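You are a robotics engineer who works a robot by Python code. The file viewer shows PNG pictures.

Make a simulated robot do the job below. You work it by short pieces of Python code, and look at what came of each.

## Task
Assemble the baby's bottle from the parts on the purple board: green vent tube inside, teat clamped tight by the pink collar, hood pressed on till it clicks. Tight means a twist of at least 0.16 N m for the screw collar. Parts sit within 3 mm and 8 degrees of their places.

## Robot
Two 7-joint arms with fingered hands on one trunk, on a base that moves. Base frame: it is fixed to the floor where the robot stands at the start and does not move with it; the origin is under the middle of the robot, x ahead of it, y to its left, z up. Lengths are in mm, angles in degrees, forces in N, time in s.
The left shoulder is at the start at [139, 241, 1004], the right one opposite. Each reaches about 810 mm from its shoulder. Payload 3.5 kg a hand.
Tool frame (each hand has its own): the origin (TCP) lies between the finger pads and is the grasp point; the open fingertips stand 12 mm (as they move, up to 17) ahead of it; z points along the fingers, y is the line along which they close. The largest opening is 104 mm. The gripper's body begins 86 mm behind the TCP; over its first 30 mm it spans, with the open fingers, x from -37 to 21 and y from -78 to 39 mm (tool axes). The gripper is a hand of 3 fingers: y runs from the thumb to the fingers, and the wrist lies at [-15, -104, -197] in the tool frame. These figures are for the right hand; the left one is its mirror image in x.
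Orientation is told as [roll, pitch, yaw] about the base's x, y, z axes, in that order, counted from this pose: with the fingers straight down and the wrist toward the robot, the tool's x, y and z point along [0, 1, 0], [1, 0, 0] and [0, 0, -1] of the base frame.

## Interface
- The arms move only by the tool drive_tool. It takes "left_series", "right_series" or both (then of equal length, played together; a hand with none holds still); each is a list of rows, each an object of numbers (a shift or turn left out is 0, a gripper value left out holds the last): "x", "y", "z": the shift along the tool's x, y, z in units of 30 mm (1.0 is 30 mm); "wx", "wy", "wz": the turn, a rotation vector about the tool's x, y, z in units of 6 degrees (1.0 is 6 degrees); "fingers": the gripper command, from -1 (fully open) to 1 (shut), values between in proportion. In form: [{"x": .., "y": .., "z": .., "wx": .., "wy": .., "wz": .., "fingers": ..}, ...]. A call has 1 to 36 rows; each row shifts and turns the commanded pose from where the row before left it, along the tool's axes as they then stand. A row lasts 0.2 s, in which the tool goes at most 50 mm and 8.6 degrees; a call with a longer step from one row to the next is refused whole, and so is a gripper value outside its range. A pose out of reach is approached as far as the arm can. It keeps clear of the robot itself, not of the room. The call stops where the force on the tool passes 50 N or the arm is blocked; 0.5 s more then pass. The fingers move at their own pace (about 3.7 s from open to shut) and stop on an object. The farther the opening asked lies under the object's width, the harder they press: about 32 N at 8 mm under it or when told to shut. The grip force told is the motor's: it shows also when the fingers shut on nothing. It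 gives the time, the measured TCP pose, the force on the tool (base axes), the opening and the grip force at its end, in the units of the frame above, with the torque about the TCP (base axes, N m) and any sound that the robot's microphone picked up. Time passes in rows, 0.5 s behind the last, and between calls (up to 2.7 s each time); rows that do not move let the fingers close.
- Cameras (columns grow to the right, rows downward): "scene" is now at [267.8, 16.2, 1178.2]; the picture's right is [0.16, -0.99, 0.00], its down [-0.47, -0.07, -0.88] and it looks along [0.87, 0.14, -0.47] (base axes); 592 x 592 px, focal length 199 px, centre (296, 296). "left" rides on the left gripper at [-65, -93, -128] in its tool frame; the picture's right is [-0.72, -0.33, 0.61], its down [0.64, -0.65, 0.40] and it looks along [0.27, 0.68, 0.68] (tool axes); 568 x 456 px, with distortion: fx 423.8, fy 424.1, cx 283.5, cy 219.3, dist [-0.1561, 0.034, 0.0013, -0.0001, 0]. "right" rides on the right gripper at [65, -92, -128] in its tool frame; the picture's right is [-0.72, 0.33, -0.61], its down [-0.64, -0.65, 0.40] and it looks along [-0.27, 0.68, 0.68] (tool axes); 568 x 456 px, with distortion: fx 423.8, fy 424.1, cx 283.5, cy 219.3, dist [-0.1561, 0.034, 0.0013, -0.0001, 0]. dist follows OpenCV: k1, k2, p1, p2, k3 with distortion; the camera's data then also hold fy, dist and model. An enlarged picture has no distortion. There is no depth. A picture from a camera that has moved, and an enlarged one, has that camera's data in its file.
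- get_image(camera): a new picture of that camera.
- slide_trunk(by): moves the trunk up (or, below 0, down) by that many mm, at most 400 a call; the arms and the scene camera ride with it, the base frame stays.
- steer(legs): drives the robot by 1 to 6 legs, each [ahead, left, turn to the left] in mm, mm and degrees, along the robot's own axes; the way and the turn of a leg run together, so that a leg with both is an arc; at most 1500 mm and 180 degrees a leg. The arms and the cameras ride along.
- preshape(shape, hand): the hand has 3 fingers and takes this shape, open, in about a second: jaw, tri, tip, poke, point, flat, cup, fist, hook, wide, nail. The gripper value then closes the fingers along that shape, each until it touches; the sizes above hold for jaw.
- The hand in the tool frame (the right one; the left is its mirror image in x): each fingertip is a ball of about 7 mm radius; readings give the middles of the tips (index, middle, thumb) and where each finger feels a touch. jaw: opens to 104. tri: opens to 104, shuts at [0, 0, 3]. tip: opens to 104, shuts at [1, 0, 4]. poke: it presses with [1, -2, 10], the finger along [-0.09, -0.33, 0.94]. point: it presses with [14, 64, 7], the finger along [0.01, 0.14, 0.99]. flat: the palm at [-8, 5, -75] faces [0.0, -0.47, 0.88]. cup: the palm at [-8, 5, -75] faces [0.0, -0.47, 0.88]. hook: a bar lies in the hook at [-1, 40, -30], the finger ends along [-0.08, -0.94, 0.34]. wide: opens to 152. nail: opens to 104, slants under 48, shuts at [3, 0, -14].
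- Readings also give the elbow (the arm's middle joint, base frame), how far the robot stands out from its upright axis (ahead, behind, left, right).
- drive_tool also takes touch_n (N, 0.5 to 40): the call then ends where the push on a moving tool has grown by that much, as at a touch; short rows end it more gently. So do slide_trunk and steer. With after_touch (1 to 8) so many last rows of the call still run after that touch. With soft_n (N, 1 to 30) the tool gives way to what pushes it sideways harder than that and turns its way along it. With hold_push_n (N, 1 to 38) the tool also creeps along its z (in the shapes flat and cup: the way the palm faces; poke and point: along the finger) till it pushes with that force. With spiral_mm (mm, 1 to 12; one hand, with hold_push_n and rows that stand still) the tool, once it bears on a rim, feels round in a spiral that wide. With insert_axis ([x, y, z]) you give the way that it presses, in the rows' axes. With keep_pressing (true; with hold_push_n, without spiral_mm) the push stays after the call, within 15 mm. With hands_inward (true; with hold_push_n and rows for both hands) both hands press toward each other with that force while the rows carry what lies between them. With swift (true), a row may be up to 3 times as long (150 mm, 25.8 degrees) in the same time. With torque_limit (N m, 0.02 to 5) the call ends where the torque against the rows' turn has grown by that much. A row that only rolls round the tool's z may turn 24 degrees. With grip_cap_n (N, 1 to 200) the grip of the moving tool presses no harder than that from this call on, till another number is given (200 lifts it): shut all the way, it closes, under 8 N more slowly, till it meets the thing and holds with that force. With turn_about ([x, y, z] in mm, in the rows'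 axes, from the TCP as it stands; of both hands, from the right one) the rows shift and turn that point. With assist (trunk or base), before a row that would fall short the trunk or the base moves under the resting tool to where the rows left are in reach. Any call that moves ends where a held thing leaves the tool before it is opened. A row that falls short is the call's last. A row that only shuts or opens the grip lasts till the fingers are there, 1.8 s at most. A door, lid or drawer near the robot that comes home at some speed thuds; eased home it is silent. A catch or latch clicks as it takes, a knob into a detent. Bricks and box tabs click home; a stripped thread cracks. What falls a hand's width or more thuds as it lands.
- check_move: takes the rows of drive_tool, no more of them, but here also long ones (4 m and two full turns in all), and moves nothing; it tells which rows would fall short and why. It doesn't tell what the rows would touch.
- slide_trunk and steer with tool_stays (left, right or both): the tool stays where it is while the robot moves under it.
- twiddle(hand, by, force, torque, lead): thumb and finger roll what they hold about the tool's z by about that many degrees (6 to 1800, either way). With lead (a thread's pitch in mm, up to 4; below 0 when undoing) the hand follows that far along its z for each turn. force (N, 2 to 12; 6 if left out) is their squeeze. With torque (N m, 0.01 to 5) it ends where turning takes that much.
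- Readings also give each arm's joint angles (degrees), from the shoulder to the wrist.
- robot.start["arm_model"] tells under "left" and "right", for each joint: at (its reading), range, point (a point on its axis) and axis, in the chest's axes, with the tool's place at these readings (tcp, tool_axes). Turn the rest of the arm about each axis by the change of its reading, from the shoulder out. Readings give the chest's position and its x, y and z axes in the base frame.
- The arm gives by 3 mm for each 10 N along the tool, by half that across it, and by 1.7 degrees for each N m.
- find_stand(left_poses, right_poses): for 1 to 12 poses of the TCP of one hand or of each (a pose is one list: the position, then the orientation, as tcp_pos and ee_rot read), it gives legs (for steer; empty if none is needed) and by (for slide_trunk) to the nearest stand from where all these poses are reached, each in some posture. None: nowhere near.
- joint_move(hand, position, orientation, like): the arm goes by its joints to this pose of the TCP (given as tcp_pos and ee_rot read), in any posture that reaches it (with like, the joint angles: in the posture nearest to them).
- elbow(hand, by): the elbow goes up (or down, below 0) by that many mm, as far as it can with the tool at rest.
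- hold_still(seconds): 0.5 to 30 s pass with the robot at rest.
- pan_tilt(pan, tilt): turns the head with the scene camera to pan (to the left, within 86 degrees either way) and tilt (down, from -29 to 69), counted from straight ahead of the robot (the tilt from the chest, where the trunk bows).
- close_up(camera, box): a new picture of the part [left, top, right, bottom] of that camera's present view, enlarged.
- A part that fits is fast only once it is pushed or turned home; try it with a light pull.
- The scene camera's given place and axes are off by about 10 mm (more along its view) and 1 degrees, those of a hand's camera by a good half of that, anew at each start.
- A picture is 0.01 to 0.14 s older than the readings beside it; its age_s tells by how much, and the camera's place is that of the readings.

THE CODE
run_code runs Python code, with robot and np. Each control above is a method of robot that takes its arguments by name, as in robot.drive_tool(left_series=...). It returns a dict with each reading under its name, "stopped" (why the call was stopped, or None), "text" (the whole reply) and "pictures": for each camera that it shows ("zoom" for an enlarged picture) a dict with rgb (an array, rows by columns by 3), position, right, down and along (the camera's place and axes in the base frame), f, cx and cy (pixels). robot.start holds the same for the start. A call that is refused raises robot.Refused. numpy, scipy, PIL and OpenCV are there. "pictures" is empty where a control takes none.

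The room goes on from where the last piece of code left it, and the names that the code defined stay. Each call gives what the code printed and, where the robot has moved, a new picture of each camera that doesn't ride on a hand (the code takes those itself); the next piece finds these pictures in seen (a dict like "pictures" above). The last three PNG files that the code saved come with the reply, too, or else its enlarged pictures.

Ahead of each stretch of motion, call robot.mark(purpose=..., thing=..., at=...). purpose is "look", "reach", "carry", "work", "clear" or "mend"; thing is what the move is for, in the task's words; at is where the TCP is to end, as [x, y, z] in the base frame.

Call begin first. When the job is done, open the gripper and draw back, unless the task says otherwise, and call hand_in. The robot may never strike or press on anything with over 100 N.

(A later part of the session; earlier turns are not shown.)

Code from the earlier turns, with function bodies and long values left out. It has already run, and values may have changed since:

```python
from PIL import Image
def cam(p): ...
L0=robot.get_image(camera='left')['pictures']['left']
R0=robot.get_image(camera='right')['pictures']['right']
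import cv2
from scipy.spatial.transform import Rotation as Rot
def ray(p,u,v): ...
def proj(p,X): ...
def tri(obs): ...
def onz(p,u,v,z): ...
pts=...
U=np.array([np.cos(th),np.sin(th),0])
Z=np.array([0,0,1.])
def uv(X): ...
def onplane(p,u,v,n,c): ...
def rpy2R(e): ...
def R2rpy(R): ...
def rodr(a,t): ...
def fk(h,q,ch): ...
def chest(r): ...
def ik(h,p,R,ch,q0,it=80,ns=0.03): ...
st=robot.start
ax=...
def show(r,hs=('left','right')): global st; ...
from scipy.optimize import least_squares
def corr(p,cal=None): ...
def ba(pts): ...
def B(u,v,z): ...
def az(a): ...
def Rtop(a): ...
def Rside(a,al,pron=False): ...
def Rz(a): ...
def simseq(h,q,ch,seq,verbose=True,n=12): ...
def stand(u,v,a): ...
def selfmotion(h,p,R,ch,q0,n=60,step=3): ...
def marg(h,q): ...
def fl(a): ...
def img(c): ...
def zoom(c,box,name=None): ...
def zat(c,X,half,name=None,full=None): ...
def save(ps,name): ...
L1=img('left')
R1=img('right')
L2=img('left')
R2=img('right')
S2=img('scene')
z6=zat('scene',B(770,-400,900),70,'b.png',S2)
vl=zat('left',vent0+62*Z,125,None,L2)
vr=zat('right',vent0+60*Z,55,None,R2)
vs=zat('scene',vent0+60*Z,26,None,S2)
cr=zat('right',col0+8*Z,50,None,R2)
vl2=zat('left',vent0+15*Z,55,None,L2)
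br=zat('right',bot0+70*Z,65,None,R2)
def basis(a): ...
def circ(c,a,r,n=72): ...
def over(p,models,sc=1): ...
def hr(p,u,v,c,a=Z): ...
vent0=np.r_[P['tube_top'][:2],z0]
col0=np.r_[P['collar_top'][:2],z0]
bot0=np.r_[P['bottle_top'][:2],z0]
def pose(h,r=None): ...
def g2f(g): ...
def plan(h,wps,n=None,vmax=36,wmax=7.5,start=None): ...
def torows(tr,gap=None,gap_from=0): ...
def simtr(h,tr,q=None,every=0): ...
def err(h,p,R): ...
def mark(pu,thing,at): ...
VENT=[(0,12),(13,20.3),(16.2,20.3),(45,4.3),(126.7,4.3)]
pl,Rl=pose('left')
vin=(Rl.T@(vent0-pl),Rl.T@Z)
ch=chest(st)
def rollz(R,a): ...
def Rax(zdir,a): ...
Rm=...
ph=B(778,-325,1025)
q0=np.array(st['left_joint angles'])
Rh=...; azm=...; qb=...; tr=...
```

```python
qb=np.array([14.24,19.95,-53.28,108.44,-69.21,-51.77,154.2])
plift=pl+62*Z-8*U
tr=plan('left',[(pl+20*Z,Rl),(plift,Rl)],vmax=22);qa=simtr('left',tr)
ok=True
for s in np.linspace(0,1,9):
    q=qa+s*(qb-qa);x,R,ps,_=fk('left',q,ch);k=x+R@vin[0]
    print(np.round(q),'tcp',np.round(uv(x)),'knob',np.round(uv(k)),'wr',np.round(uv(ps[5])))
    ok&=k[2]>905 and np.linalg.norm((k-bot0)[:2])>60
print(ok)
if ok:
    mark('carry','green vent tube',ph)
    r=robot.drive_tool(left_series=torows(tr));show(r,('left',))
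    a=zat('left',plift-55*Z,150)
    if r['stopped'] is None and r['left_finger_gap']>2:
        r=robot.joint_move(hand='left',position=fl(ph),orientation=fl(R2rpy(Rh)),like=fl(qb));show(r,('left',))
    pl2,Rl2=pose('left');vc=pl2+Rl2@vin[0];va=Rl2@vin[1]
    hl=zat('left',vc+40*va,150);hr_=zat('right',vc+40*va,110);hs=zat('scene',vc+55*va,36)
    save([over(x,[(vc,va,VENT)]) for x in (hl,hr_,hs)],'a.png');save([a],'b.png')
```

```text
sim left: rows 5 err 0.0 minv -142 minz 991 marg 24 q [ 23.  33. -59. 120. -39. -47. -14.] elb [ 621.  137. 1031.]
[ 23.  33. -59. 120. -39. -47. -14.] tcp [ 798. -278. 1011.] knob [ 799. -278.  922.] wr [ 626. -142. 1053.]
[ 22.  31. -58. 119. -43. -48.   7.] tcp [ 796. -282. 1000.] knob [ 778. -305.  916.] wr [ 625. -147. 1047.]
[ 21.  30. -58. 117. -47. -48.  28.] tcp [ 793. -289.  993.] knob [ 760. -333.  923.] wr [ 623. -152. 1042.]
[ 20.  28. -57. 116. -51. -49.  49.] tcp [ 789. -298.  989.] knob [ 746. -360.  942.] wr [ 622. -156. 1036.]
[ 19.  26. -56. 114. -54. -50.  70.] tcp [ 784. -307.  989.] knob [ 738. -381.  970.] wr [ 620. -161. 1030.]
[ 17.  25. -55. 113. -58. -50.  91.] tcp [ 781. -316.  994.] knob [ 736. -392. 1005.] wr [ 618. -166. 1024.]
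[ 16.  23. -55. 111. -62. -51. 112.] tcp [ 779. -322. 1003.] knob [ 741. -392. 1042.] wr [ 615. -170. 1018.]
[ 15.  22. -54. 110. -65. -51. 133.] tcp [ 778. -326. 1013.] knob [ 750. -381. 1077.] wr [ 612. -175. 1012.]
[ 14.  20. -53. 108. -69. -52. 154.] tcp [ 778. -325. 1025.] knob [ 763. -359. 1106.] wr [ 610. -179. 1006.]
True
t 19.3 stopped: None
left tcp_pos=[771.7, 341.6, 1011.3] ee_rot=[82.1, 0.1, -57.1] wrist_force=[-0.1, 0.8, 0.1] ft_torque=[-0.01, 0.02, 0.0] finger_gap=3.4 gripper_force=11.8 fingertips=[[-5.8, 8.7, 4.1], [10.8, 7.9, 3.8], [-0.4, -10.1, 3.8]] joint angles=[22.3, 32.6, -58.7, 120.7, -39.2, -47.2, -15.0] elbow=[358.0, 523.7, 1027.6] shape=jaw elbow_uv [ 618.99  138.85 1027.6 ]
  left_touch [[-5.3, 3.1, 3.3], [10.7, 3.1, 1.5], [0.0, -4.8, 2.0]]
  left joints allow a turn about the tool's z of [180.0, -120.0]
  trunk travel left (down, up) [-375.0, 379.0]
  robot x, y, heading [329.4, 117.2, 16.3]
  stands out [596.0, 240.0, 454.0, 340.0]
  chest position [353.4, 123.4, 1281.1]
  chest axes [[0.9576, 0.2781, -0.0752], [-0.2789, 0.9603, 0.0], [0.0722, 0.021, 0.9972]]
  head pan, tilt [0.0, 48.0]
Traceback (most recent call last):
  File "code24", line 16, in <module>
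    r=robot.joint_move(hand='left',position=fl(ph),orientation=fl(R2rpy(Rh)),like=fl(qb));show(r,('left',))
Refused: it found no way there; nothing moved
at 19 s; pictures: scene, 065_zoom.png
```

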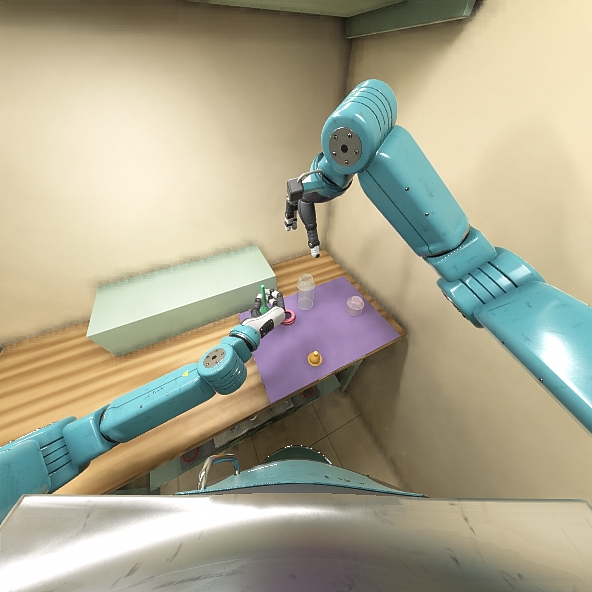

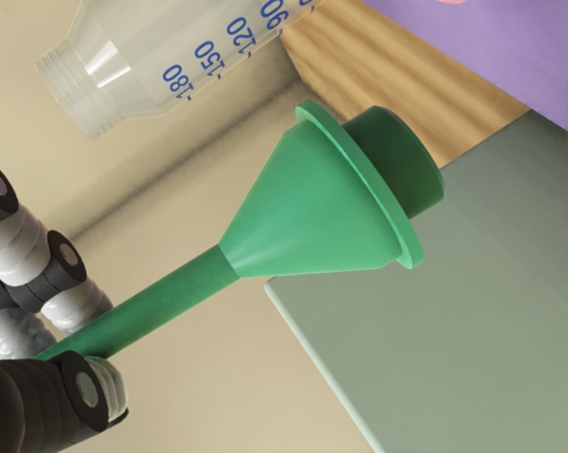

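```python
pl2,Rl2=pose('left')
ph=B(778,-325,1030)
for am,alm in((-20,0),(-28,0),(-20,6),(-28,6),(-15,12)):
    Rm=rollz(Rside(am,alm),100)
    tr=plan('left',[(B(788,-300,1040),Rm),(ph,Rh)],vmax=25,wmax=8);print(am,alm);simtr('left',tr,every=6)
```

```text
-20 0
0 [ 22.  33. -59. 121. -39. -47. -15.] tcp [ 797. -276. 1011.] elb [ 619.  139. 1030.] wr [ 625. -140. 1053.]
6 [  6.  21. -43. 110. -97. -29.  54.] tcp [ 793. -288. 1031.] elb [536. 121. 992.] wr [ 625. -145.  997.]
12 [  14.   13.  -53.   92. -117.  -62.  109.] tcp [ 787. -301. 1040.] elb [550.  67. 988.] wr [ 611. -203.  945.]
18 [ 10.  13. -49. 103. -94. -54. 130.] tcp [ 782. -314. 1038.] elb [531.  73. 984.] wr [ 597. -199.  991.]
24 [  8.  14. -44. 109. -71. -43. 149.] tcp [ 778. -325. 1030.] elb [527.  87. 984.] wr [ 610. -179. 1011.]
sim left: rows 24 err 0.0 minv -205 minz 943 marg 23 q [  8.  14. -44. 109. -71. -43. 149.] elb [527.  87. 984.]
-28 0
0 [ 22.  33. -59. 121. -39. -47. -15.] tcp [ 797. -276. 1011.] elb [ 619.  139. 1030.] wr [ 625. -140. 1053.]
6 [  5.  21. -40. 111. -99. -23.  60.] tcp [ 793. -288. 1032.] elb [533. 127. 992.] wr [ 634. -134. 1000.]
12 [  14.   18.  -53.   94. -117.  -58.  118.] tcp [ 787. -302. 1040.] elb [561.  87. 993.] wr [ 624. -182.  946.]
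18 [ 10.  15. -48. 104. -92. -50. 137.] tcp [ 782. -316. 1038.] elb [535.  83. 985.] wr [ 604. -188.  991.]
sim left: rows 23 err 0.0 minv -189 minz 941 marg 23 q [  7.  14. -44. 109. -71. -43. 148.] elb [525.  86. 984.]
-20 6
0 [ 22.  33. -59. 121. -39. -47. -15.] tcp [ 797. -276. 1011.] elb [ 619.  139. 1030.] wr [ 625. -140. 1053.]
6 [  5.  19. -41. 112. -91. -28.  48.] tcp [ 793. -288. 1032.] elb [527. 115. 988.] wr [ 620. -148. 1006.]
12 [  10.   12.  -49.   98. -111.  -55.  105.] tcp [ 787. -302. 1040.] elb [532.  71. 984.] wr [ 602. -200.  968.]
18 [  7.  11. -45. 107. -88. -48. 128.] tcp [ 782. -316. 1038.] elb [516.  74. 981.] wr [ 598. -193. 1004.]
sim left: rows 23 err 0.0 minv -200 minz 961 marg 23 q [  5.  12. -41. 109. -72. -40. 147.] elb [512.  82. 981.]
-28 6
0 [ 22.  33. -59. 121. -39. -47. -15.] tcp [ 797. -276. 1011.] elb [ 619.  139. 1030.] wr [ 625. -140. 1053.]
6 [  3.  19. -37. 114. -87. -21.  46.] tcp [ 793. -288. 1032.] elb [522. 121. 989.] wr [ 630. -136. 1012.]
12 [  10.   17.  -49.  100. -113.  -50.  112.] tcp [ 787. -302. 1040.] elb [544.  92. 988.] wr [ 618. -177.  965.]
18 [  7.  13. -44. 107. -90. -45. 132.] tcp [ 782. -316. 1038.] elb [520.  82. 982.] wr [ 605. -184.  999.]
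sim left: rows 23 err 0.0 minv -184 minz 963 marg 23 q [  5.  11. -40. 109. -73. -39. 146.] elb [508.  80. 980.]
-15 12
0 [ 22.  33. -59. 121. -39. -47. -15.] tcp [ 797. -276. 1011.] elb [ 619.  139. 1030.] wr [ 625. -140. 1053.]
6 [  6.  18. -43. 113. -83. -33.  39.] tcp [ 793. -288. 1032.] elb [528. 107. 987.] wr [ 611. -159. 1014.]
12 [   8.    8.  -47.  101. -104.  -54.   93.] tcp [ 787. -302. 1040.] elb [512.  57. 980.] wr [ 589. -212.  989.]
18 [  5.   9. -43. 109. -84. -46. 121.] tcp [ 782. -316. 1038.] elb [503.  67. 979.] wr [ 595. -195. 1016.]
sim left: rows 23 err 0.0 minv -212 minz 979 marg 23 q [  4.  10. -39. 109. -73. -37. 146.] elb [502.  77. 979.]
at 19 s; pictures: none, as the robot has not moved
```

```python
Rm=rollz(Rside(-20,-1),100)
tr=plan('left',[(B(788,-300,1048),Rm),(ph,Rh)],vmax=25,wmax=8);simtr('left',tr)
c=robot.check_move(left_series=torows(tr))['text'];print(c)
if c.startswith('every row'):
    mark('carry','green vent tube',ph)
    r=robot.drive_tool(left_series=torows(tr));show(r,('left',))
    pl2,Rl2=pose('left');vc=pl2+Rl2@vin[0];va=Rl2@vin[1]
    hl=zat('left',vc+45*va,170);hr_=zat('right',vc+40*va,130);hs=zat('scene',vc+55*va,36)
    save([over(x,[(vc,va,VENT)]) for x in (hl,hr_,hs)],'a.png')
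```

```text
sim left: rows 24 err 0.0 minv -205 minz 948 marg 23 q [  7.  14. -44. 109. -71. -43. 149.] elb [526.  87. 984.]
every row is in reach
left fingertips at the last pose, as now bent (base frame): [[799.0, 296.0, 1037.0], [798.0, 302.0, 1022.0], [790.0, 283.0, 1027.0]]
t 24.5 stopped: None
left tcp_pos=[789.9, 293.0, 1030.9] ee_rot=[-82.1, -17.6, 64.6] wrist_force=[0.2, -0.3, 0.4] ft_torque=[0.0, 0.0, -0.02] finger_gap=3.3 gripper_force=12.3 fingertips=[[-6.6, 7.1, 4.1], [10.8, 7.9, 3.8], [-0.4, -10.1, 3.8]] joint angles=[8.5, 14.9, -45.4, 109.0, -71.3, -44.4, 150.0] elbow=[328.5, 426.3, 985.4] shape=jaw elbow_uv [530.99  87.74 985.4 ]
  left_touch [[-6.3, 3.1, 2.9], [10.4, 3.0, 2.3], [-1.6, -5.3, 1.6]]
  left joints allow a turn about the tool's z of [310.0, -70.0]
  trunk travel left (down, up) [-375.0, 379.0]
  robot x, y, heading [329.4, 117.2, 16.3]
  stands out [596.0, 240.0, 365.0, 340.0]
  chest position [353.5, 123.3, 1280.9]
  chest axes [[0.9576, 0.2781, -0.0753], [-0.2789, 0.9603, 0.0], [0.0723, 0.021, 0.9972]]
  head pan, tilt [0.0, 48.0]
at 25 s; pictures: scene, a.png
```

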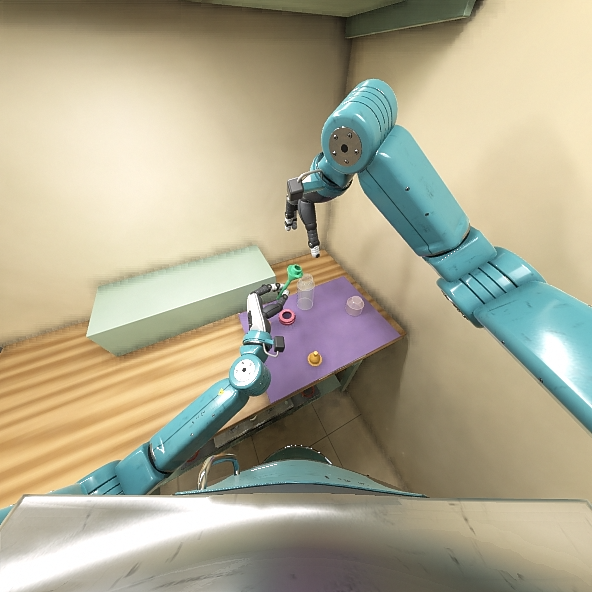

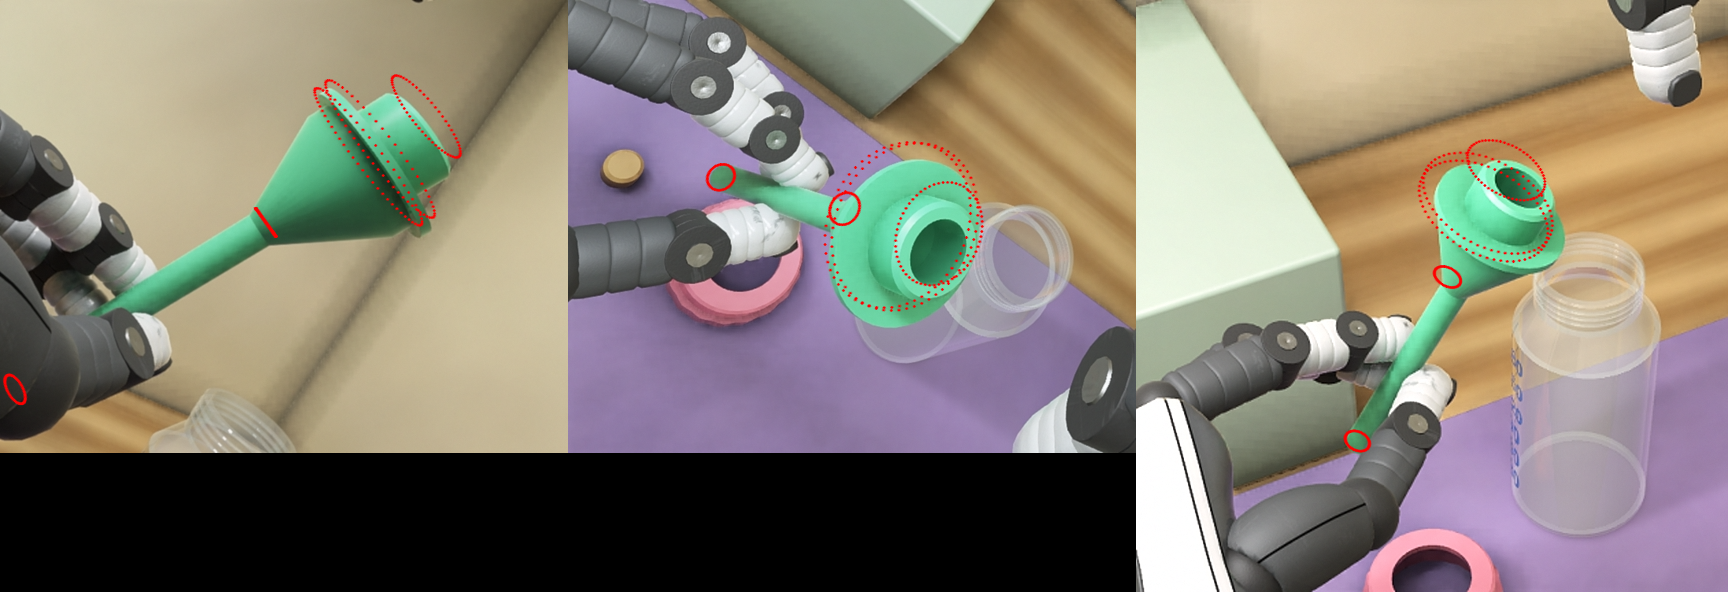

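```python
def sdf2(poly,pt):
    a=np.array(poly,float);a=np.vstack([a,a[::-1]*[1,-1]]);b=np.roll(a,-1,0);d2=np.full(pt.shape[:-1],1e18);ins=np.zeros(pt.shape[:-1],bool);x=pt[...,0];y=pt[...,1]
    for p,q in zip(a,b):
        e=q-p;L=e@e
        if L<1e-12: continue
        if p[1]<=0 and q[1]<=0: continue
        t=np.clip(((x-p[0])*e[0]+(y-p[1])*e[1])/L,0,1);d2=np.minimum(d2,(x-p[0]-t*e[0])**2+(y-p[1]-t*e[1])**2)
        if e[1]!=0: ins^=((p[1]>y)!=(q[1]>y))&(x<p[0]+(y-p[1])*e[0]/e[1])
    return np.sqrt(d2)*np.where(ins,-1,1)
def dens(prof,step=0.6):
    a=np.array(prof,float);o=[a[0]]
    for p,q in zip(a[:-1],a[1:]):
        n=max(1,int(abs(q[0]-p[0])/step));o+=[p+(q-p)*(i+1)/n for i in range(n)]
    return np.array(o)
def mask(p,kind):
    h=cv2.cvtColor(np.ascontiguousarray(p['rgb']),cv2.COLOR_RGB2HSV).astype(int);r,g,b=[p['rgb'][...,i].astype(float) for i in range(3)];s=r+g+b+15
    m={'green':((g-r)/s>0.085)&(g>b),'yellow':((r-b)/s>0.27)&(g>b*1.3),'pink':((r-g)/s>0.075)&(r>b+8)&(b>g-3)}[kind]
    m=cv2.morphologyEx(m.astype(np.uint8),cv2.MORPH_OPEN,np.ones((3,3)));return cv2.morphologyEx(m,cv2.MORPH_CLOSE,np.ones((3,3)))
def edge(p,kind,n=160):
    m=mask(p,kind);cs=cv2.findContours(m,cv2.RETR_EXTERNAL,cv2.CHAIN_APPROX_NONE)[0];H,W=m.shape
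    e=np.vstack([c[:,0] for c in cs if cv2.contourArea(c)>150]).astype(float)
    e=e[(e[:,0]>2)&(e[:,0]<W-3)&(e[:,1]>2)&(e[:,1]<H-3)];return e[::max(1,len(e)//n)]
def sil(q,c,a,prof,e):
    rings=[proj(q,circ(c+h*a,a,r,48)) for h,r in prof];best=np.full(len(e),1e9)
    for r0,r1 in zip(rings[:-1],rings[1:]):
        pp=np.vstack([r0,r1]);hull=pp[cv2.convexHull(pp.astype(np.float32),returnPoints=False)[:,0]]
        t=np.roll(hull,-1,0)-hull;ln=np.linalg.norm(t,axis=1);k=ln>1e-2;nrm=np.c_[t[k,1],-t[k,0]]/ln[k,None];hh=hull[k]
        if (nrm[0]@(hh[0]-hull.mean(0)))<0: nrm=-nrm
        best=np.minimum(best,(e@nrm.T-(hh*nrm).sum(1)).max(1))
    return (best+0.5)*np.linalg.norm(c-q['position'])/q['f']
def fit(ps,kind,prof,c,a,fixaxis=False,fixz=False,gate=7,shape=None,es=None):
    qs=[corr(p) for p in ps];es=es or [edge(p,kind) for p in ps];c=np.array(c,float);a=np.array(a,float);sp=np.array(shape[1],float) if shape else np.zeros(0)
    for g,fs in((gate,1.0),(2.0,0.3),(0.8,0.15)):
        pf=(lambda s:shape[0](s)) if shape else (lambda s:prof)
        ee=[e[np.abs(sil(q,c,a,pf(sp),e))<g] for q,e in zip(qs,es)];e1,e2,_=basis(a)
        def un(x):
            aa=a+(x[3]*e1+x[4]*e2)/57.3;return c+x[:3],aa/np.linalg.norm(aa),sp+x[5:]
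        def res(x):
            cc,aa,s=un(x);return np.concatenate([sil(q,cc,aa,pf(s),e) for q,e in zip(qs,ee)]+[x*0.01,np.repeat(x[3:5],30)*5*fixaxis,np.repeat(x[2],30)*5*fixz])
        s=least_squares(res,np.zeros(5+len(sp)),loss='soft_l1',f_scale=fs,diff_step=None,jac='2-point',max_nfev=30);c,a,sp=un(s.x)
    print('fit',uv(c),uv(a)*57.3,'n',[(len(x),len(y)) for x,y in zip(ee,es)],'rms',[round(float(np.sqrt(np.mean(sil(q,c,a,pf(sp),e)**2))),2) for q,e in zip(qs,ee)],sp)
    return (c,a,sp) if shape else (c,a)
vprof=lambda s:[(-s[0],s[1]-1.5),(-s[0]+1.5,s[1]),(0,s[1]),(0.01,s[2]),(s[3],s[2]),(s[3]+.01,s[4]),(s[3]+3,s[4]-.5),(s[5],s[6]),(113.7,s[6])]
vc,va,sp=fit([hl,hr_,hs],'green',None,vc+13*va,va,shape=(vprof,[12,11.7,20.3,3,17,32,4.3]))
VENT=vprof(sp)
save([over(x,[(vc,va,VENT)]) for x in (hl,hr_,hs)],'a.png')
```

```text
fit [ 761.13 -355.32 1100.72] [ 11.29  21.81 -51.77] n [(53, 173), (168, 171), (93, 179)] rms [0.26, 0.2, 0.44] [ 7.46 13.45 20.14  2.07 18.65 33.76  3.86]
at 25 s; pictures: a.png
```

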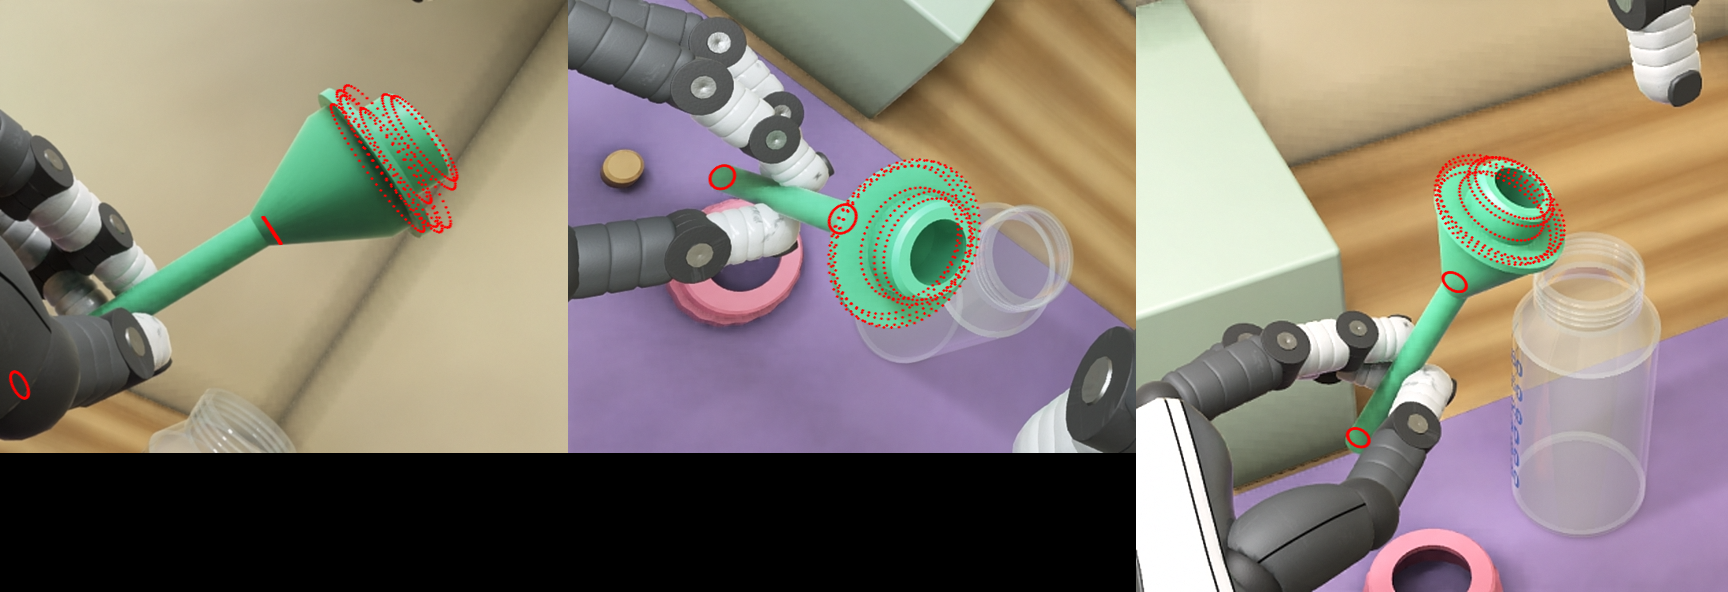

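```python
sp0=[12,11.7,20.3,3,17,32,4.3]
vprof2=lambda s:vprof([s[0],s[1],20.3,s[2],s[3],s[4],s[5]])
c1,a1,sp1=fit([vl,vl2,vr,vs],'green',None,vent0+13*Z,Z,fixaxis=True,shape=(lambda s:vprof([12,11.7,*s]),sp0[2:]))
vcg=pl2+Rl2@vin[0]+13*(Rl2@vin[1]);vag=Rl2@vin[1]
c2,a2,sp2=fit([hl],'green',None,vcg,vag,shape=(lambda s:vprof([s[0],s[1],*sp1]),[12,11.7]))
VENT=vprof([*sp2,*sp1])
o=[]
for p in (hl,hr_,hs):
    c,a=fit([p],'green',VENT,c2,a2);o.append(over(p,[(c,a,VENT)]))
    q=corr(p);print('   diff in cam',np.array([q['right'],q['down'],q['along']])@(c-c2),'px',proj(q,c)-proj(q,c2), np.linalg.norm(c-q['position'])/q['f'])
save(o,'a.png')
BOT=[(0,28),(101,28),(115,20),(131.7,20)]
COL=[(0,28.2),(11.3,28.2),(11.31,25.7),(19,25.7),(20,24.7)]
save([over(p,[(bot0,Z,BOT),(col0,Z,COL+[(20,15.5)]),(c2,a2,VENT)]) for p in (hl,hr_,hs)],'b.png')
for p in (hl,hr_):
    x,R=pose(p['c']);print(R.T@(p['position']-x),R.T@p['along'],R.T@p['right'])
```

```text
fit [ 807.08 -277.64  873.42] [-0.01 -0.08 57.3 ] n [(162, 174), (150, 170), (120, 161), (153, 167)] rms [0.34, 0.28, 0.45, 0.37] [20.82 -0.66 19.88 32.64  4.34]
fit [ 760.65 -351.4  1098.33] [ 15.45  19.31 -51.69] n [(153, 173)] rms [0.24] [11.38 11.53]
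fit [ 760.71 -351.44 1098.31] [ 15.38  19.37 -51.69] n [(153, 173)] rms [0.22] []
   diff in cam [0.01 0.02 0.07] px [[-0.09  0.08]] 0.25690244446739946
fit [ 763.04 -355.82 1095.46] [ 11.4   21.69 -51.8 ] n [(169, 171)] rms [0.23] []
   diff in cam [2.15 2.41 4.8 ] px [[15.14  4.29]] 0.27607758052499753
fit [ 764.43 -356.77 1093.78] [ 11.28  22.34 -51.55] n [(159, 179)] rms [0.4] []
   diff in cam [ 3.13 -1.28  7.24] px [[10.9  -1.29]] 0.29574841006249847
[ -63.66  -91.85 -127.19] [0.27 0.68 0.68] [-0.72 -0.33  0.61]
[  64.    -91.26 -128.15] [-0.27  0.68  0.68] [-0.72  0.33 -0.61]
at 25 s; pictures: a.png, b.png
```

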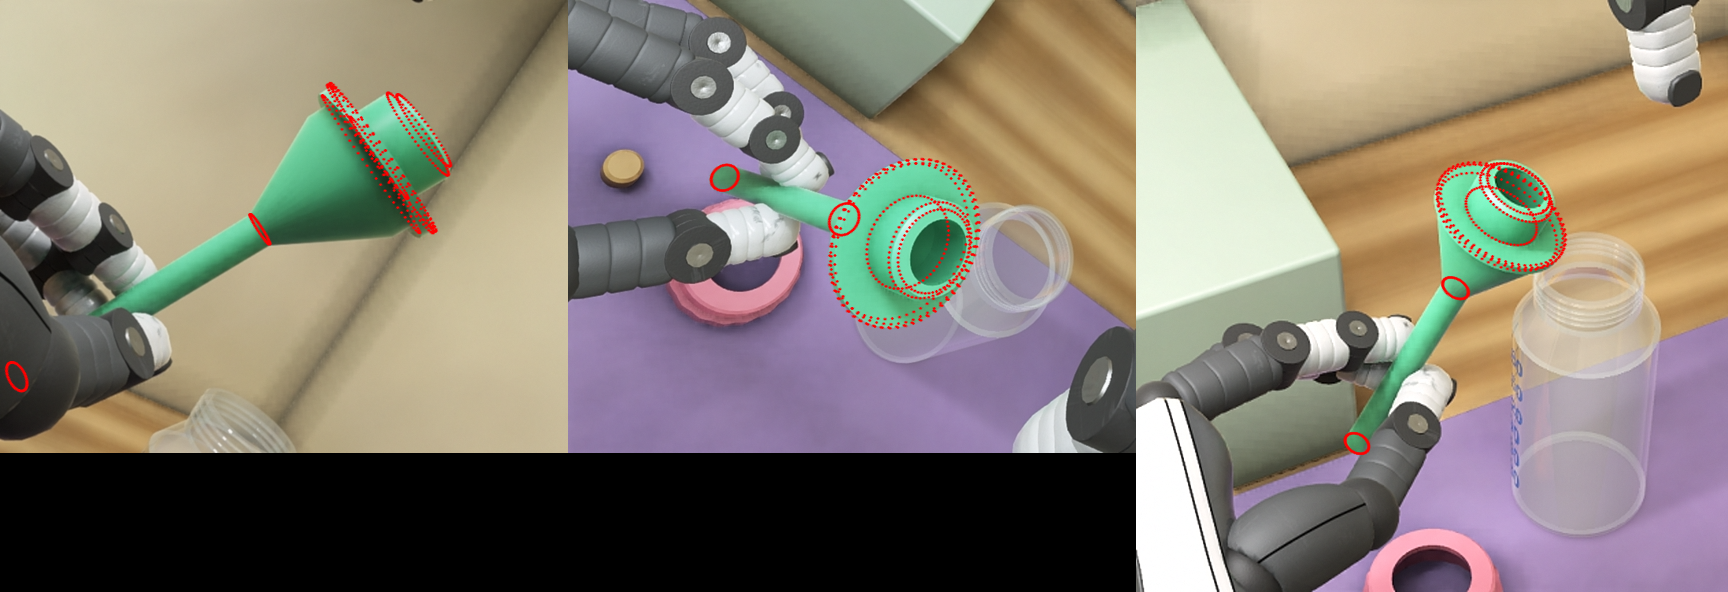

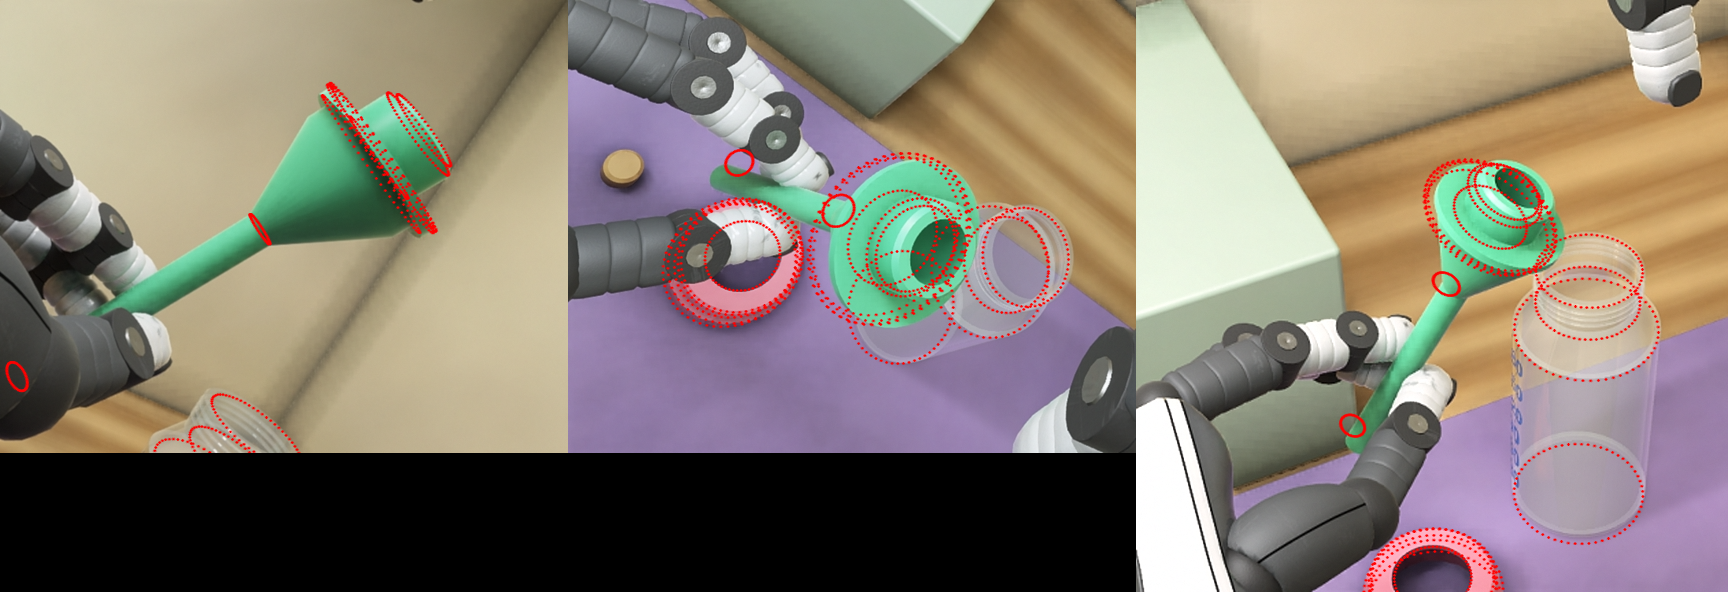

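```python
import matplotlib;matplotlib.use('Agg');import matplotlib.pyplot as plt
for p in (R2,vr,cr,br,hr_): print(p['position'],p['along'],p['st']['right_tcp_pos'])
for p in (S2,z6,vs,hs): print(p['position'],p['along']*100)
fig,ax=plt.subplots(2,1,figsize=(16,12))
for p,c,a in((vl,vent0+13*Z,Z),(vl2,vent0+13*Z,Z),(hl,c2,a2)):
    e=edge(p,'green',600);x=np.array([hr(p,u,v,c,a) for u,v in e]);ax[0].plot(x[:,0],x[:,1],'.',ms=2);ax[1].plot(x[:,0],np.abs(x[:,1]),'.',ms=2)
ax[1].set_xlim(-16,40);ax[0].grid();ax[1].grid();ax[1].set_ylim(0,23);plt.tight_layout();plt.savefig('a.png',dpi=80)
```

```text
Traceback (most recent call last):
  File "code29", line 2, in <module>
    import matplotlib;matplotlib.use('Agg');import matplotlib.pyplot as plt
    ^^^^^^^^^^^^^^^^^
ModuleNotFoundError: No module named 'matplotlib'
at 25 s; pictures: none, as the robot has not moved
```

```python
for p in (R2,vr,cr,br,hr_): print(p['position'],p['along']*100,p['st']['right_tcp_pos'])
for p in (S2,z6,vs,hs): print(p['position'],p['along']*100)
def plot(sets,x0,x1,y1,name,sc=24):
    im=np.full((int(y1*sc)+1,int((x1-x0)*sc)+1,3),255,np.uint8)
    for x in range(int(x0),int(x1)+1):
        cv2.line(im,(int((x-x0)*sc),0),(int((x-x0)*sc),9999),(150,150,150) if x%5==0 else (230,230,230))
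        if x%5==0: cv2.putText(im,str(x),(int((x-x0)*sc),im.shape[0]-5),0,.5,(0,0,0))
    for y in range(int(y1)+1):
        cv2.line(im,(0,int((y1-y)*sc)),(9999,int((y1-y)*sc)),(150,150,150) if y%5==0 else (230,230,230))
        if y%5==0: cv2.putText(im,str(y),(2,int((y1-y)*sc)),0,.5,(0,0,0))
    for s,col in zip(sets,[(255,0,0),(0,160,0),(0,0,255),(200,0,200),(0,170,170),(200,130,0)]):
        for x,y in s: cv2.circle(im,(int((x-x0)*sc),int((y1-abs(y))*sc)),2,col,-1 if y>0 else 1)
    Image.fromarray(im).save(name)
sets=[np.array([hr(p,u,v,c,a) for u,v in edge(p,'green',900)]) for p,c,a in((vl,vent0+13*Z,Z),(vl2,vent0+13*Z,Z),(hl,c2,a2))]
plot(sets,-16,45,24,'a.png')
```

```text
[ 716.3  238.3 1297.8] [ 68.16  27.19 -67.93] [826.6, 253.9, 1169.6]
[ 716.3  238.3 1297.8] [ 68.16  27.19 -67.93] [826.6, 253.9, 1169.6]
[ 716.3  238.3 1297.8] [ 68.16  27.19 -67.93] [826.6, 253.9, 1169.6]
[ 716.3  238.3 1297.8] [ 68.16  27.19 -67.93] [826.6, 253.9, 1169.6]
[ 716.2  238.1 1298.1] [ 68.19  27.21 -67.9 ] [826.5, 253.8, 1169.9]
[ 455.4  153.7 1423.5] [ 64.23  18.64 -74.34]
[ 455.4  153.7 1423.5] [ 64.23  18.64 -74.34]
[ 455.4  153.7 1423.5] [ 64.23  18.64 -74.34]
[ 455.3  153.5 1423.4] [ 64.26  18.67 -74.31]
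at 25 s; pictures: a.png
```

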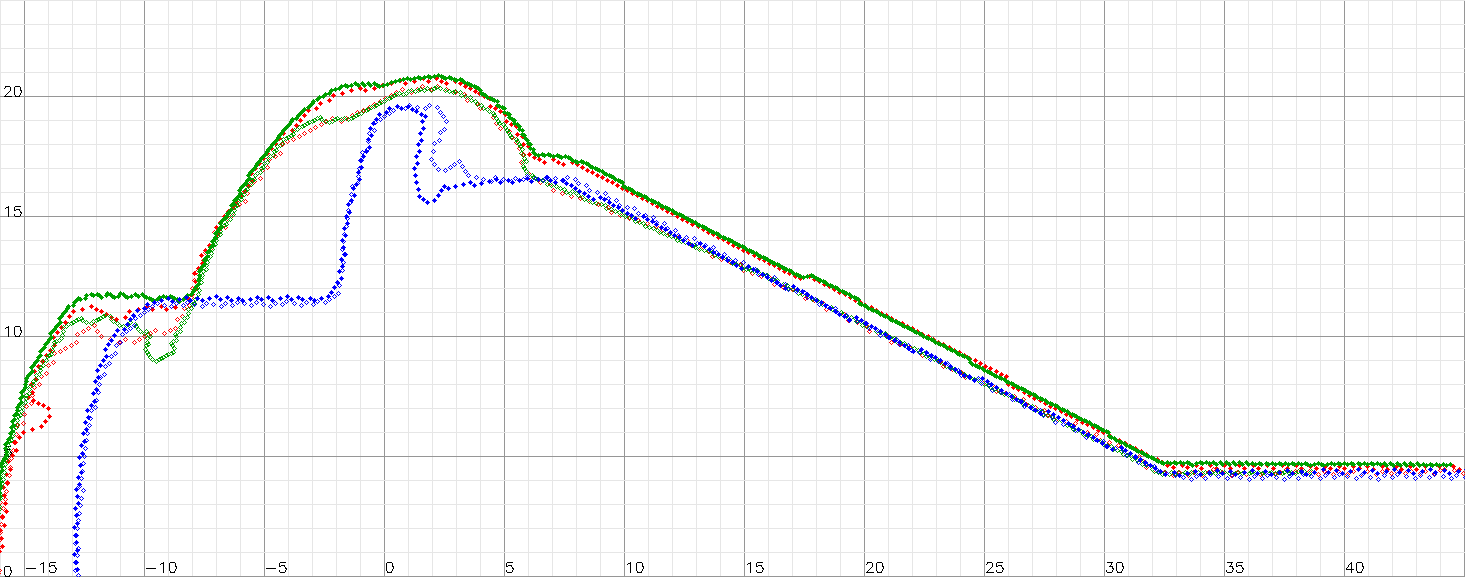

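```python
VENT=[(-12,10.3),(-10.5,12),(0,12),(0.01,20.5),(3,20.5),(3.01,17.1),(7.7,17.1),(32.8,4.5),(112.9,4.5),(113.7,3.7)]
o=[];F=[]
for p in (hl,hr_,hs):
    c,a=fit([p],'green',VENT,B(762,-355,1097),B(11.4,21.7,-51.8)/57.3);o.append(over(p,[(c,a,VENT)]));F.append((c,a))
save(o,'a.png')
vc,va=fit([hr_,hs],'green',VENT,*F[1])
for p in (vl,vl2,vr,vs): fit([p],'green',VENT,vent0+13*Z,Z)
```

```text
fit [ 765.63 -354.84 1098.21] [ 11.32  22.17 -51.61] n [(155, 173)] rms [0.17] []
fit [ 763.04 -356.6  1096.04] [ 11.2   22.26 -51.6 ] n [(166, 171)] rms [0.25] []
fit [ 766.14 -357.86 1092.47] [ 10.7   22.84 -51.45] n [(161, 179)] rms [0.22] []
fit [ 763.43 -356.7  1095.09] [ 11.19  22.41 -51.53] n [(163, 171), (160, 179)] rms [0.26, 0.27] []
fit [ 807.64 -277.93  873.27] [-3.64  1.92 57.15] n [(160, 174)] rms [0.25] []
fit [ 808.81 -278.52  872.47] [-2.66  1.26 57.22] n [(156, 170)] rms [0.28] []
fit [ 807.35 -278.02  870.84] [ 0.4   0.06 57.3 ] n [(110, 161)] rms [0.17] []
fit [ 808.99 -277.85  868.8 ] [ 1.1  -0.31 57.29] n [(155, 167)] rms [0.29] []
at 25 s; pictures: a.png
```

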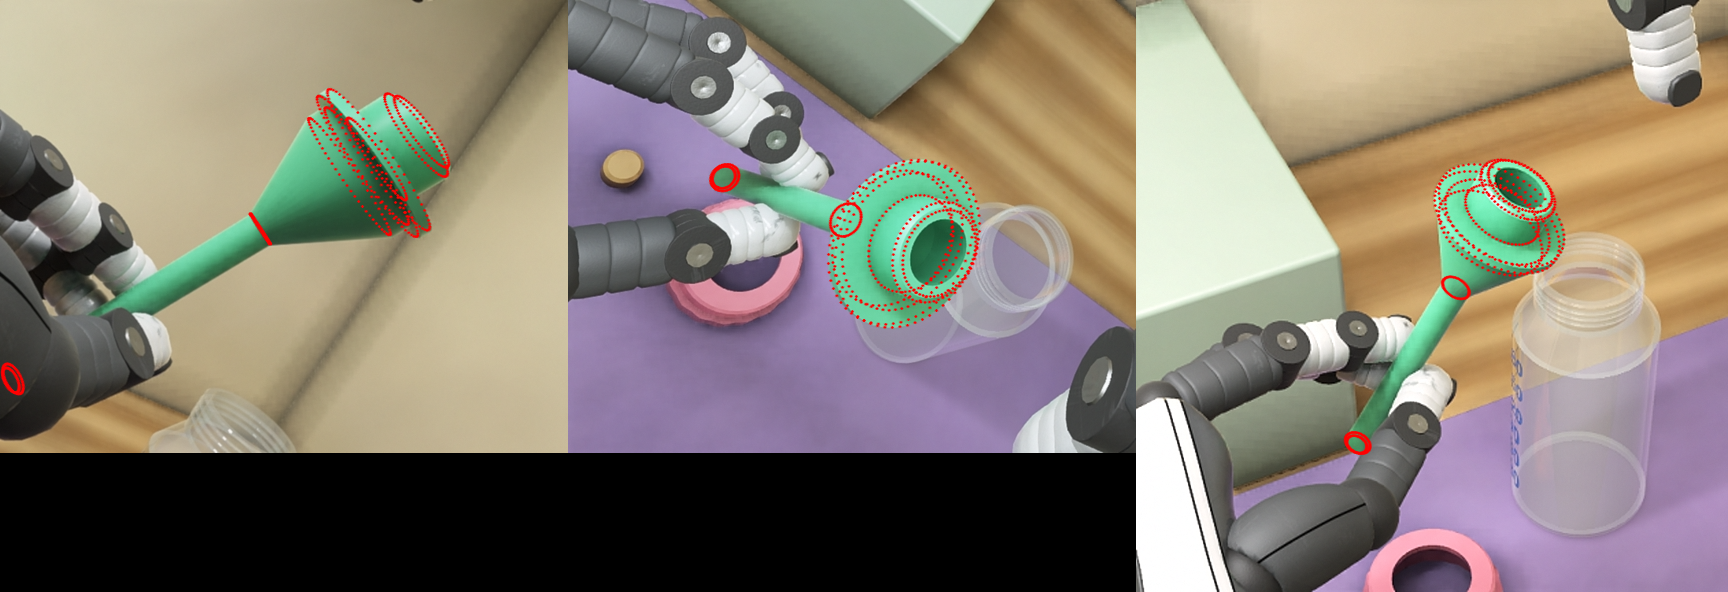

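```python
VENT=[(h*.99,r*.988) for h,r in VENT]
for nm,h in(('ho_fl',0),('ho_j',32.8)):
    pts[nm]=[(p,*proj(corr(p),c+h*a)[0]) for p,(c,a) in zip((hl,hr_,hs),F)]
    print(tri([(corr(p),u,v) for p,u,v in pts[nm]]))
CAL,P=ba(pts)
for k in ('ho_fl','ho_j','bottle_top','bottle_bot','collar_top','teat_top','hood_top','tube_top'): print(k,uv(P[k]),np.round([np.linalg.norm(proj(corr(p),P[k])[0]-[u,v]) for p,u,v in pts[k]],1))
vc,va=fit([hl,hr_,hs],'green',VENT,vc,va)
def tips(im,p,hands=('left','right'),r=None):
    q=corr(p);r=r or p['st']
    for h in hands:
        x,R=pose(h,r)
        for t in r[h+'_fingertips']:
            X=x+R@t;z=(X-q['position'])@q['along']
            if z>20:
                u,v=proj(q,X)[0]
                if abs(u)<3000 and abs(v)<3000: cv2.circle(im,(int(u),int(v)),int(7*q['f']/z),(0,0,255),1)
    return im
tp=zat('right',pose('right')[0]+pose('right')[1]@[0,58,3],70)
save([tips(over(x,[(vc,va,VENT)]),x) for x in (hl,hr_,hs,tp)],'a.png')
```

```text
(array([ 799.97,  260.39, 1097.5 ]), [2.1, 1.1, 1.3])
(array([ 795.85,  273.94, 1068.3 ]), [2.0, 1.2, 1.3])
rms 0.8447995677076127 {'scene': array([-3.34,  7.71,  7.44, -0.28, -0.29, -0.23]), 'left': array([-0.76, -4.78, -4.04, -0.25, -0.66, -0.28]), 'right': array([-3.37, -3.59, -7.7 , -0.42,  0.68, -0.06])}
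ho_fl [ 763.41 -354.68 1096.89] [0.4 0.2 0.3]
ho_j [ 769.68 -341.93 1067.51] [0.2 0.3 0.4]
bottle_top [ 827.28 -422.34  992.62] [0.9 1.2 0.6 0.4 1.  1.3 1. ]
bottle_bot [ 827.38 -422.79  867.37] [2.3 0.4 1.1 1.6 0.8 0.5 0.3]
collar_top [ 800.29 -341.    880.88] [0.8 1.  1.5 0.8 0.6 2.2 0.5]
teat_top [ 635.09 -352.52  903.34] [0.7 0.3 0.9 0.4 1.2 1.3 0.3]
hood_top [ 732.55 -564.38  915.11] [0.1 0.4 0.6 0.1 0.9]
tube_top [ 807.4  -276.34  987.57] [0.5 1.1 0.6 0.4 1.  0.5 0.4]
fit [ 763.29 -354.58 1096.94] [ 11.19  22.2  -51.62] n [(155, 173), (166, 171), (155, 179)] rms [0.18, 0.35, 0.2] []
at 25 s; pictures: none, as the robot has not moved
```

View /workdir/runs/start0/a.png

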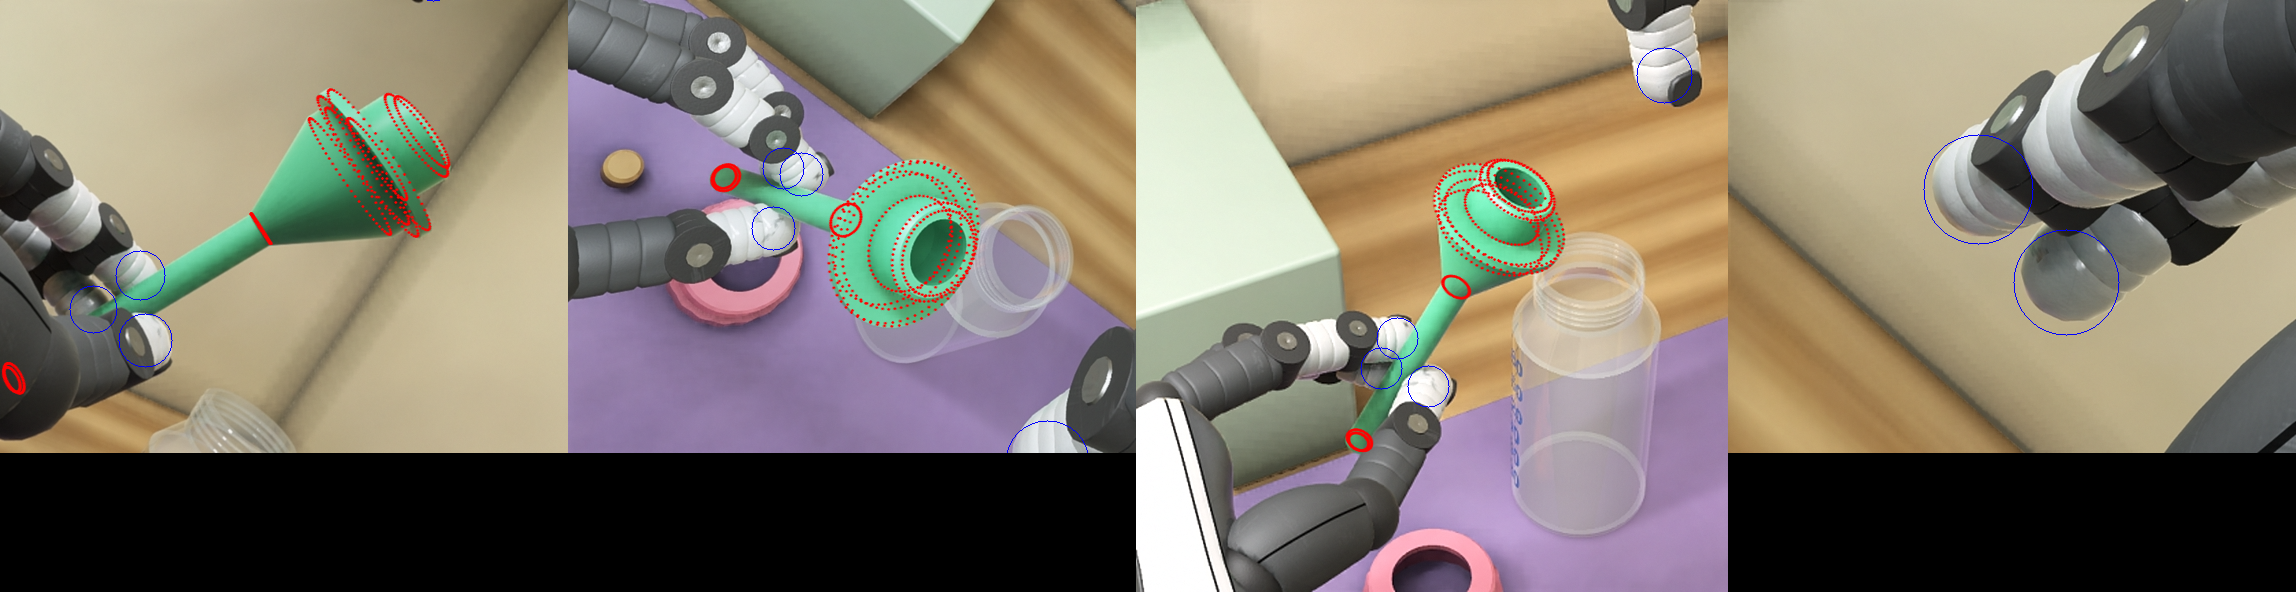

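```python
L0['st']=R0['st']=robot.start
OFF={}
for h,ps in(('left',[L0,L1,L2,hl]),('right',[R0,R1,R2,hr_])):
    o=[];rr=[]
    for p in ps:
        x,R=pose(h,p['st']);o.append(R.T@(p['position']-x));rr.append(R.T@np.array([p['right'],p['down'],p['along']]).T)
    print(h,np.array(o));nom=np.array([-65,-93,-128.]) if h=='left' else np.array([65,-92,-128.])
    OFF[h]=(nom+np.clip(np.mean(o,0)-nom,-.35,.35),Rot.from_matrix(rr).mean().as_matrix())
def cpose(h,p=None):
    p=p or img(h);R=Rot.from_matrix(np.array([p['right'],p['down'],p['along']]).T@OFF[h][1].T).as_matrix();return p['position']-R@OFF[h][0],R
def err(h,p,R):
    a,b=cpose(h);print(h,'pose error',a-p,np.degrees(Rot.from_matrix(b@R.T).as_rotvec()),'reading',pose(h)[0]-p)
z0=861.
col0=np.r_[P['collar_top'][:2],z0];bot0=np.r_[(P['bottle_top'][:2]+P['bottle_bot'][:2])/2,z0];teat0=np.r_[P['teat_top'][:2],z0];hood0=np.r_[P['hood_top'][:2],z0]
Rg=Rax(va,0);pg=vc-Rg@[-1.5,0.6,11.6]
tr=plan('right',[(pg-22*va,Rg),(pg,Rg)],vmax=14,wmax=6,start=cpose('right'));simtr('right',tr)
c=robot.check_move(right_series=torows(tr,gap=40))['text'];print(c)
if c.startswith('every row'):
    mark('reach','green vent tube',pg)
    r=robot.drive_tool(right_series=torows(tr,gap=40));show(r);err('right',pg,Rg)
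    hl=zat('left',vc+5*va,110);hr_=zat('right',vc,130);hs=zat('scene',vc+10*va,30)
    save([tips(over(x,[(vc,va,VENT)]),x) for x in (hl,hr_,hs)],'a1.png')
```

```text
left [[ -64.16  -91.49 -126.75]
 [ -66.65  -92.2  -127.55]
 [ -64.86  -92.5  -126.53]
 [ -63.66  -91.85 -127.19]]
right [[  65.5   -90.72 -126.64]
 [  65.11  -92.12 -127.64]
 [  64.07  -91.2  -128.15]
 [  64.    -91.26 -128.15]]
sim right: rows 8 err 0.0 minv -555 minz 1097 marg 16 q [ 51.  19. -39. 112.  43. -78.  42.] elb [ 420. -548. 1097.]
every row is in reach
right fingertips at the last pose, as now bent (base frame): [[841.0, 298.0, 1118.0], [852.0, 288.0, 1110.0], [754.0, 223.0, 1095.0]]
t 26.6 stopped: None
left tcp_pos=[789.9, 293.1, 1030.8] ee_rot=[-82.0, -17.7, 64.7] wrist_force=[-0.1, 0.6, -0.5] ft_torque=[0.0, -0.02, 0.02] finger_gap=3.3 gripper_force=12.6 fingertips=[[-6.6, 7.1, 4.1], [10.8, 7.9, 3.8], [-0.4, -10.1, 3.8]] joint angles=[8.6, 14.9, -45.4, 109.1, -71.3, -44.5, 149.8] elbow=[329.4, 424.0, 983.7] shape=jaw elbow_uv [530.08  85.44 983.7 ]
right tcp_pos=[799.8, 258.4, 1108.8] ee_rot=[23.6, -10.2, 38.4] wrist_force=[0.2, 0.8, 0.0] ft_torque=[0.01, 0.01, -0.01] finger_gap=39.5 gripper_force=0.0 fingertips=[[6.4, 26.2, 4.2], [-10.8, 27.4, 3.3], [0.3, -27.4, 2.4]] joint angles=[52.9, 19.7, -41.2, 111.3, 43.6, -77.3, 43.2] elbow=[686.3, -118.4, 1104.0] shape=jaw elbow_uv [ 421.18 -554.65 1104.  ]
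  left_touch [[-5.8, 2.9, 2.9], [11.0, 2.9, 2.3], [-1.1, -5.0, 2.0]]
  right joints allow a turn about the tool's z of [140.0, -180.0]
  trunk travel left (down, up) [-375.0, 379.0]
  robot x, y, heading [329.4, 117.2, 16.3]
  stands out [560.0, 240.0, 365.0, 394.0]
  chest position [353.2, 123.7, 1280.2]
  chest axes [[0.9576, 0.2781, -0.0756], [-0.2789, 0.9603, 0.0], [0.0726, 0.0211, 0.9971]]
  head pan, tilt [0.0, 48.0]
right pose error [-0.41  0.8   1.9 ] [-0.17  0.   -0.08] reading [-0.27  1.36  0.92]
at 27 s; pictures: scene, a1.png
```

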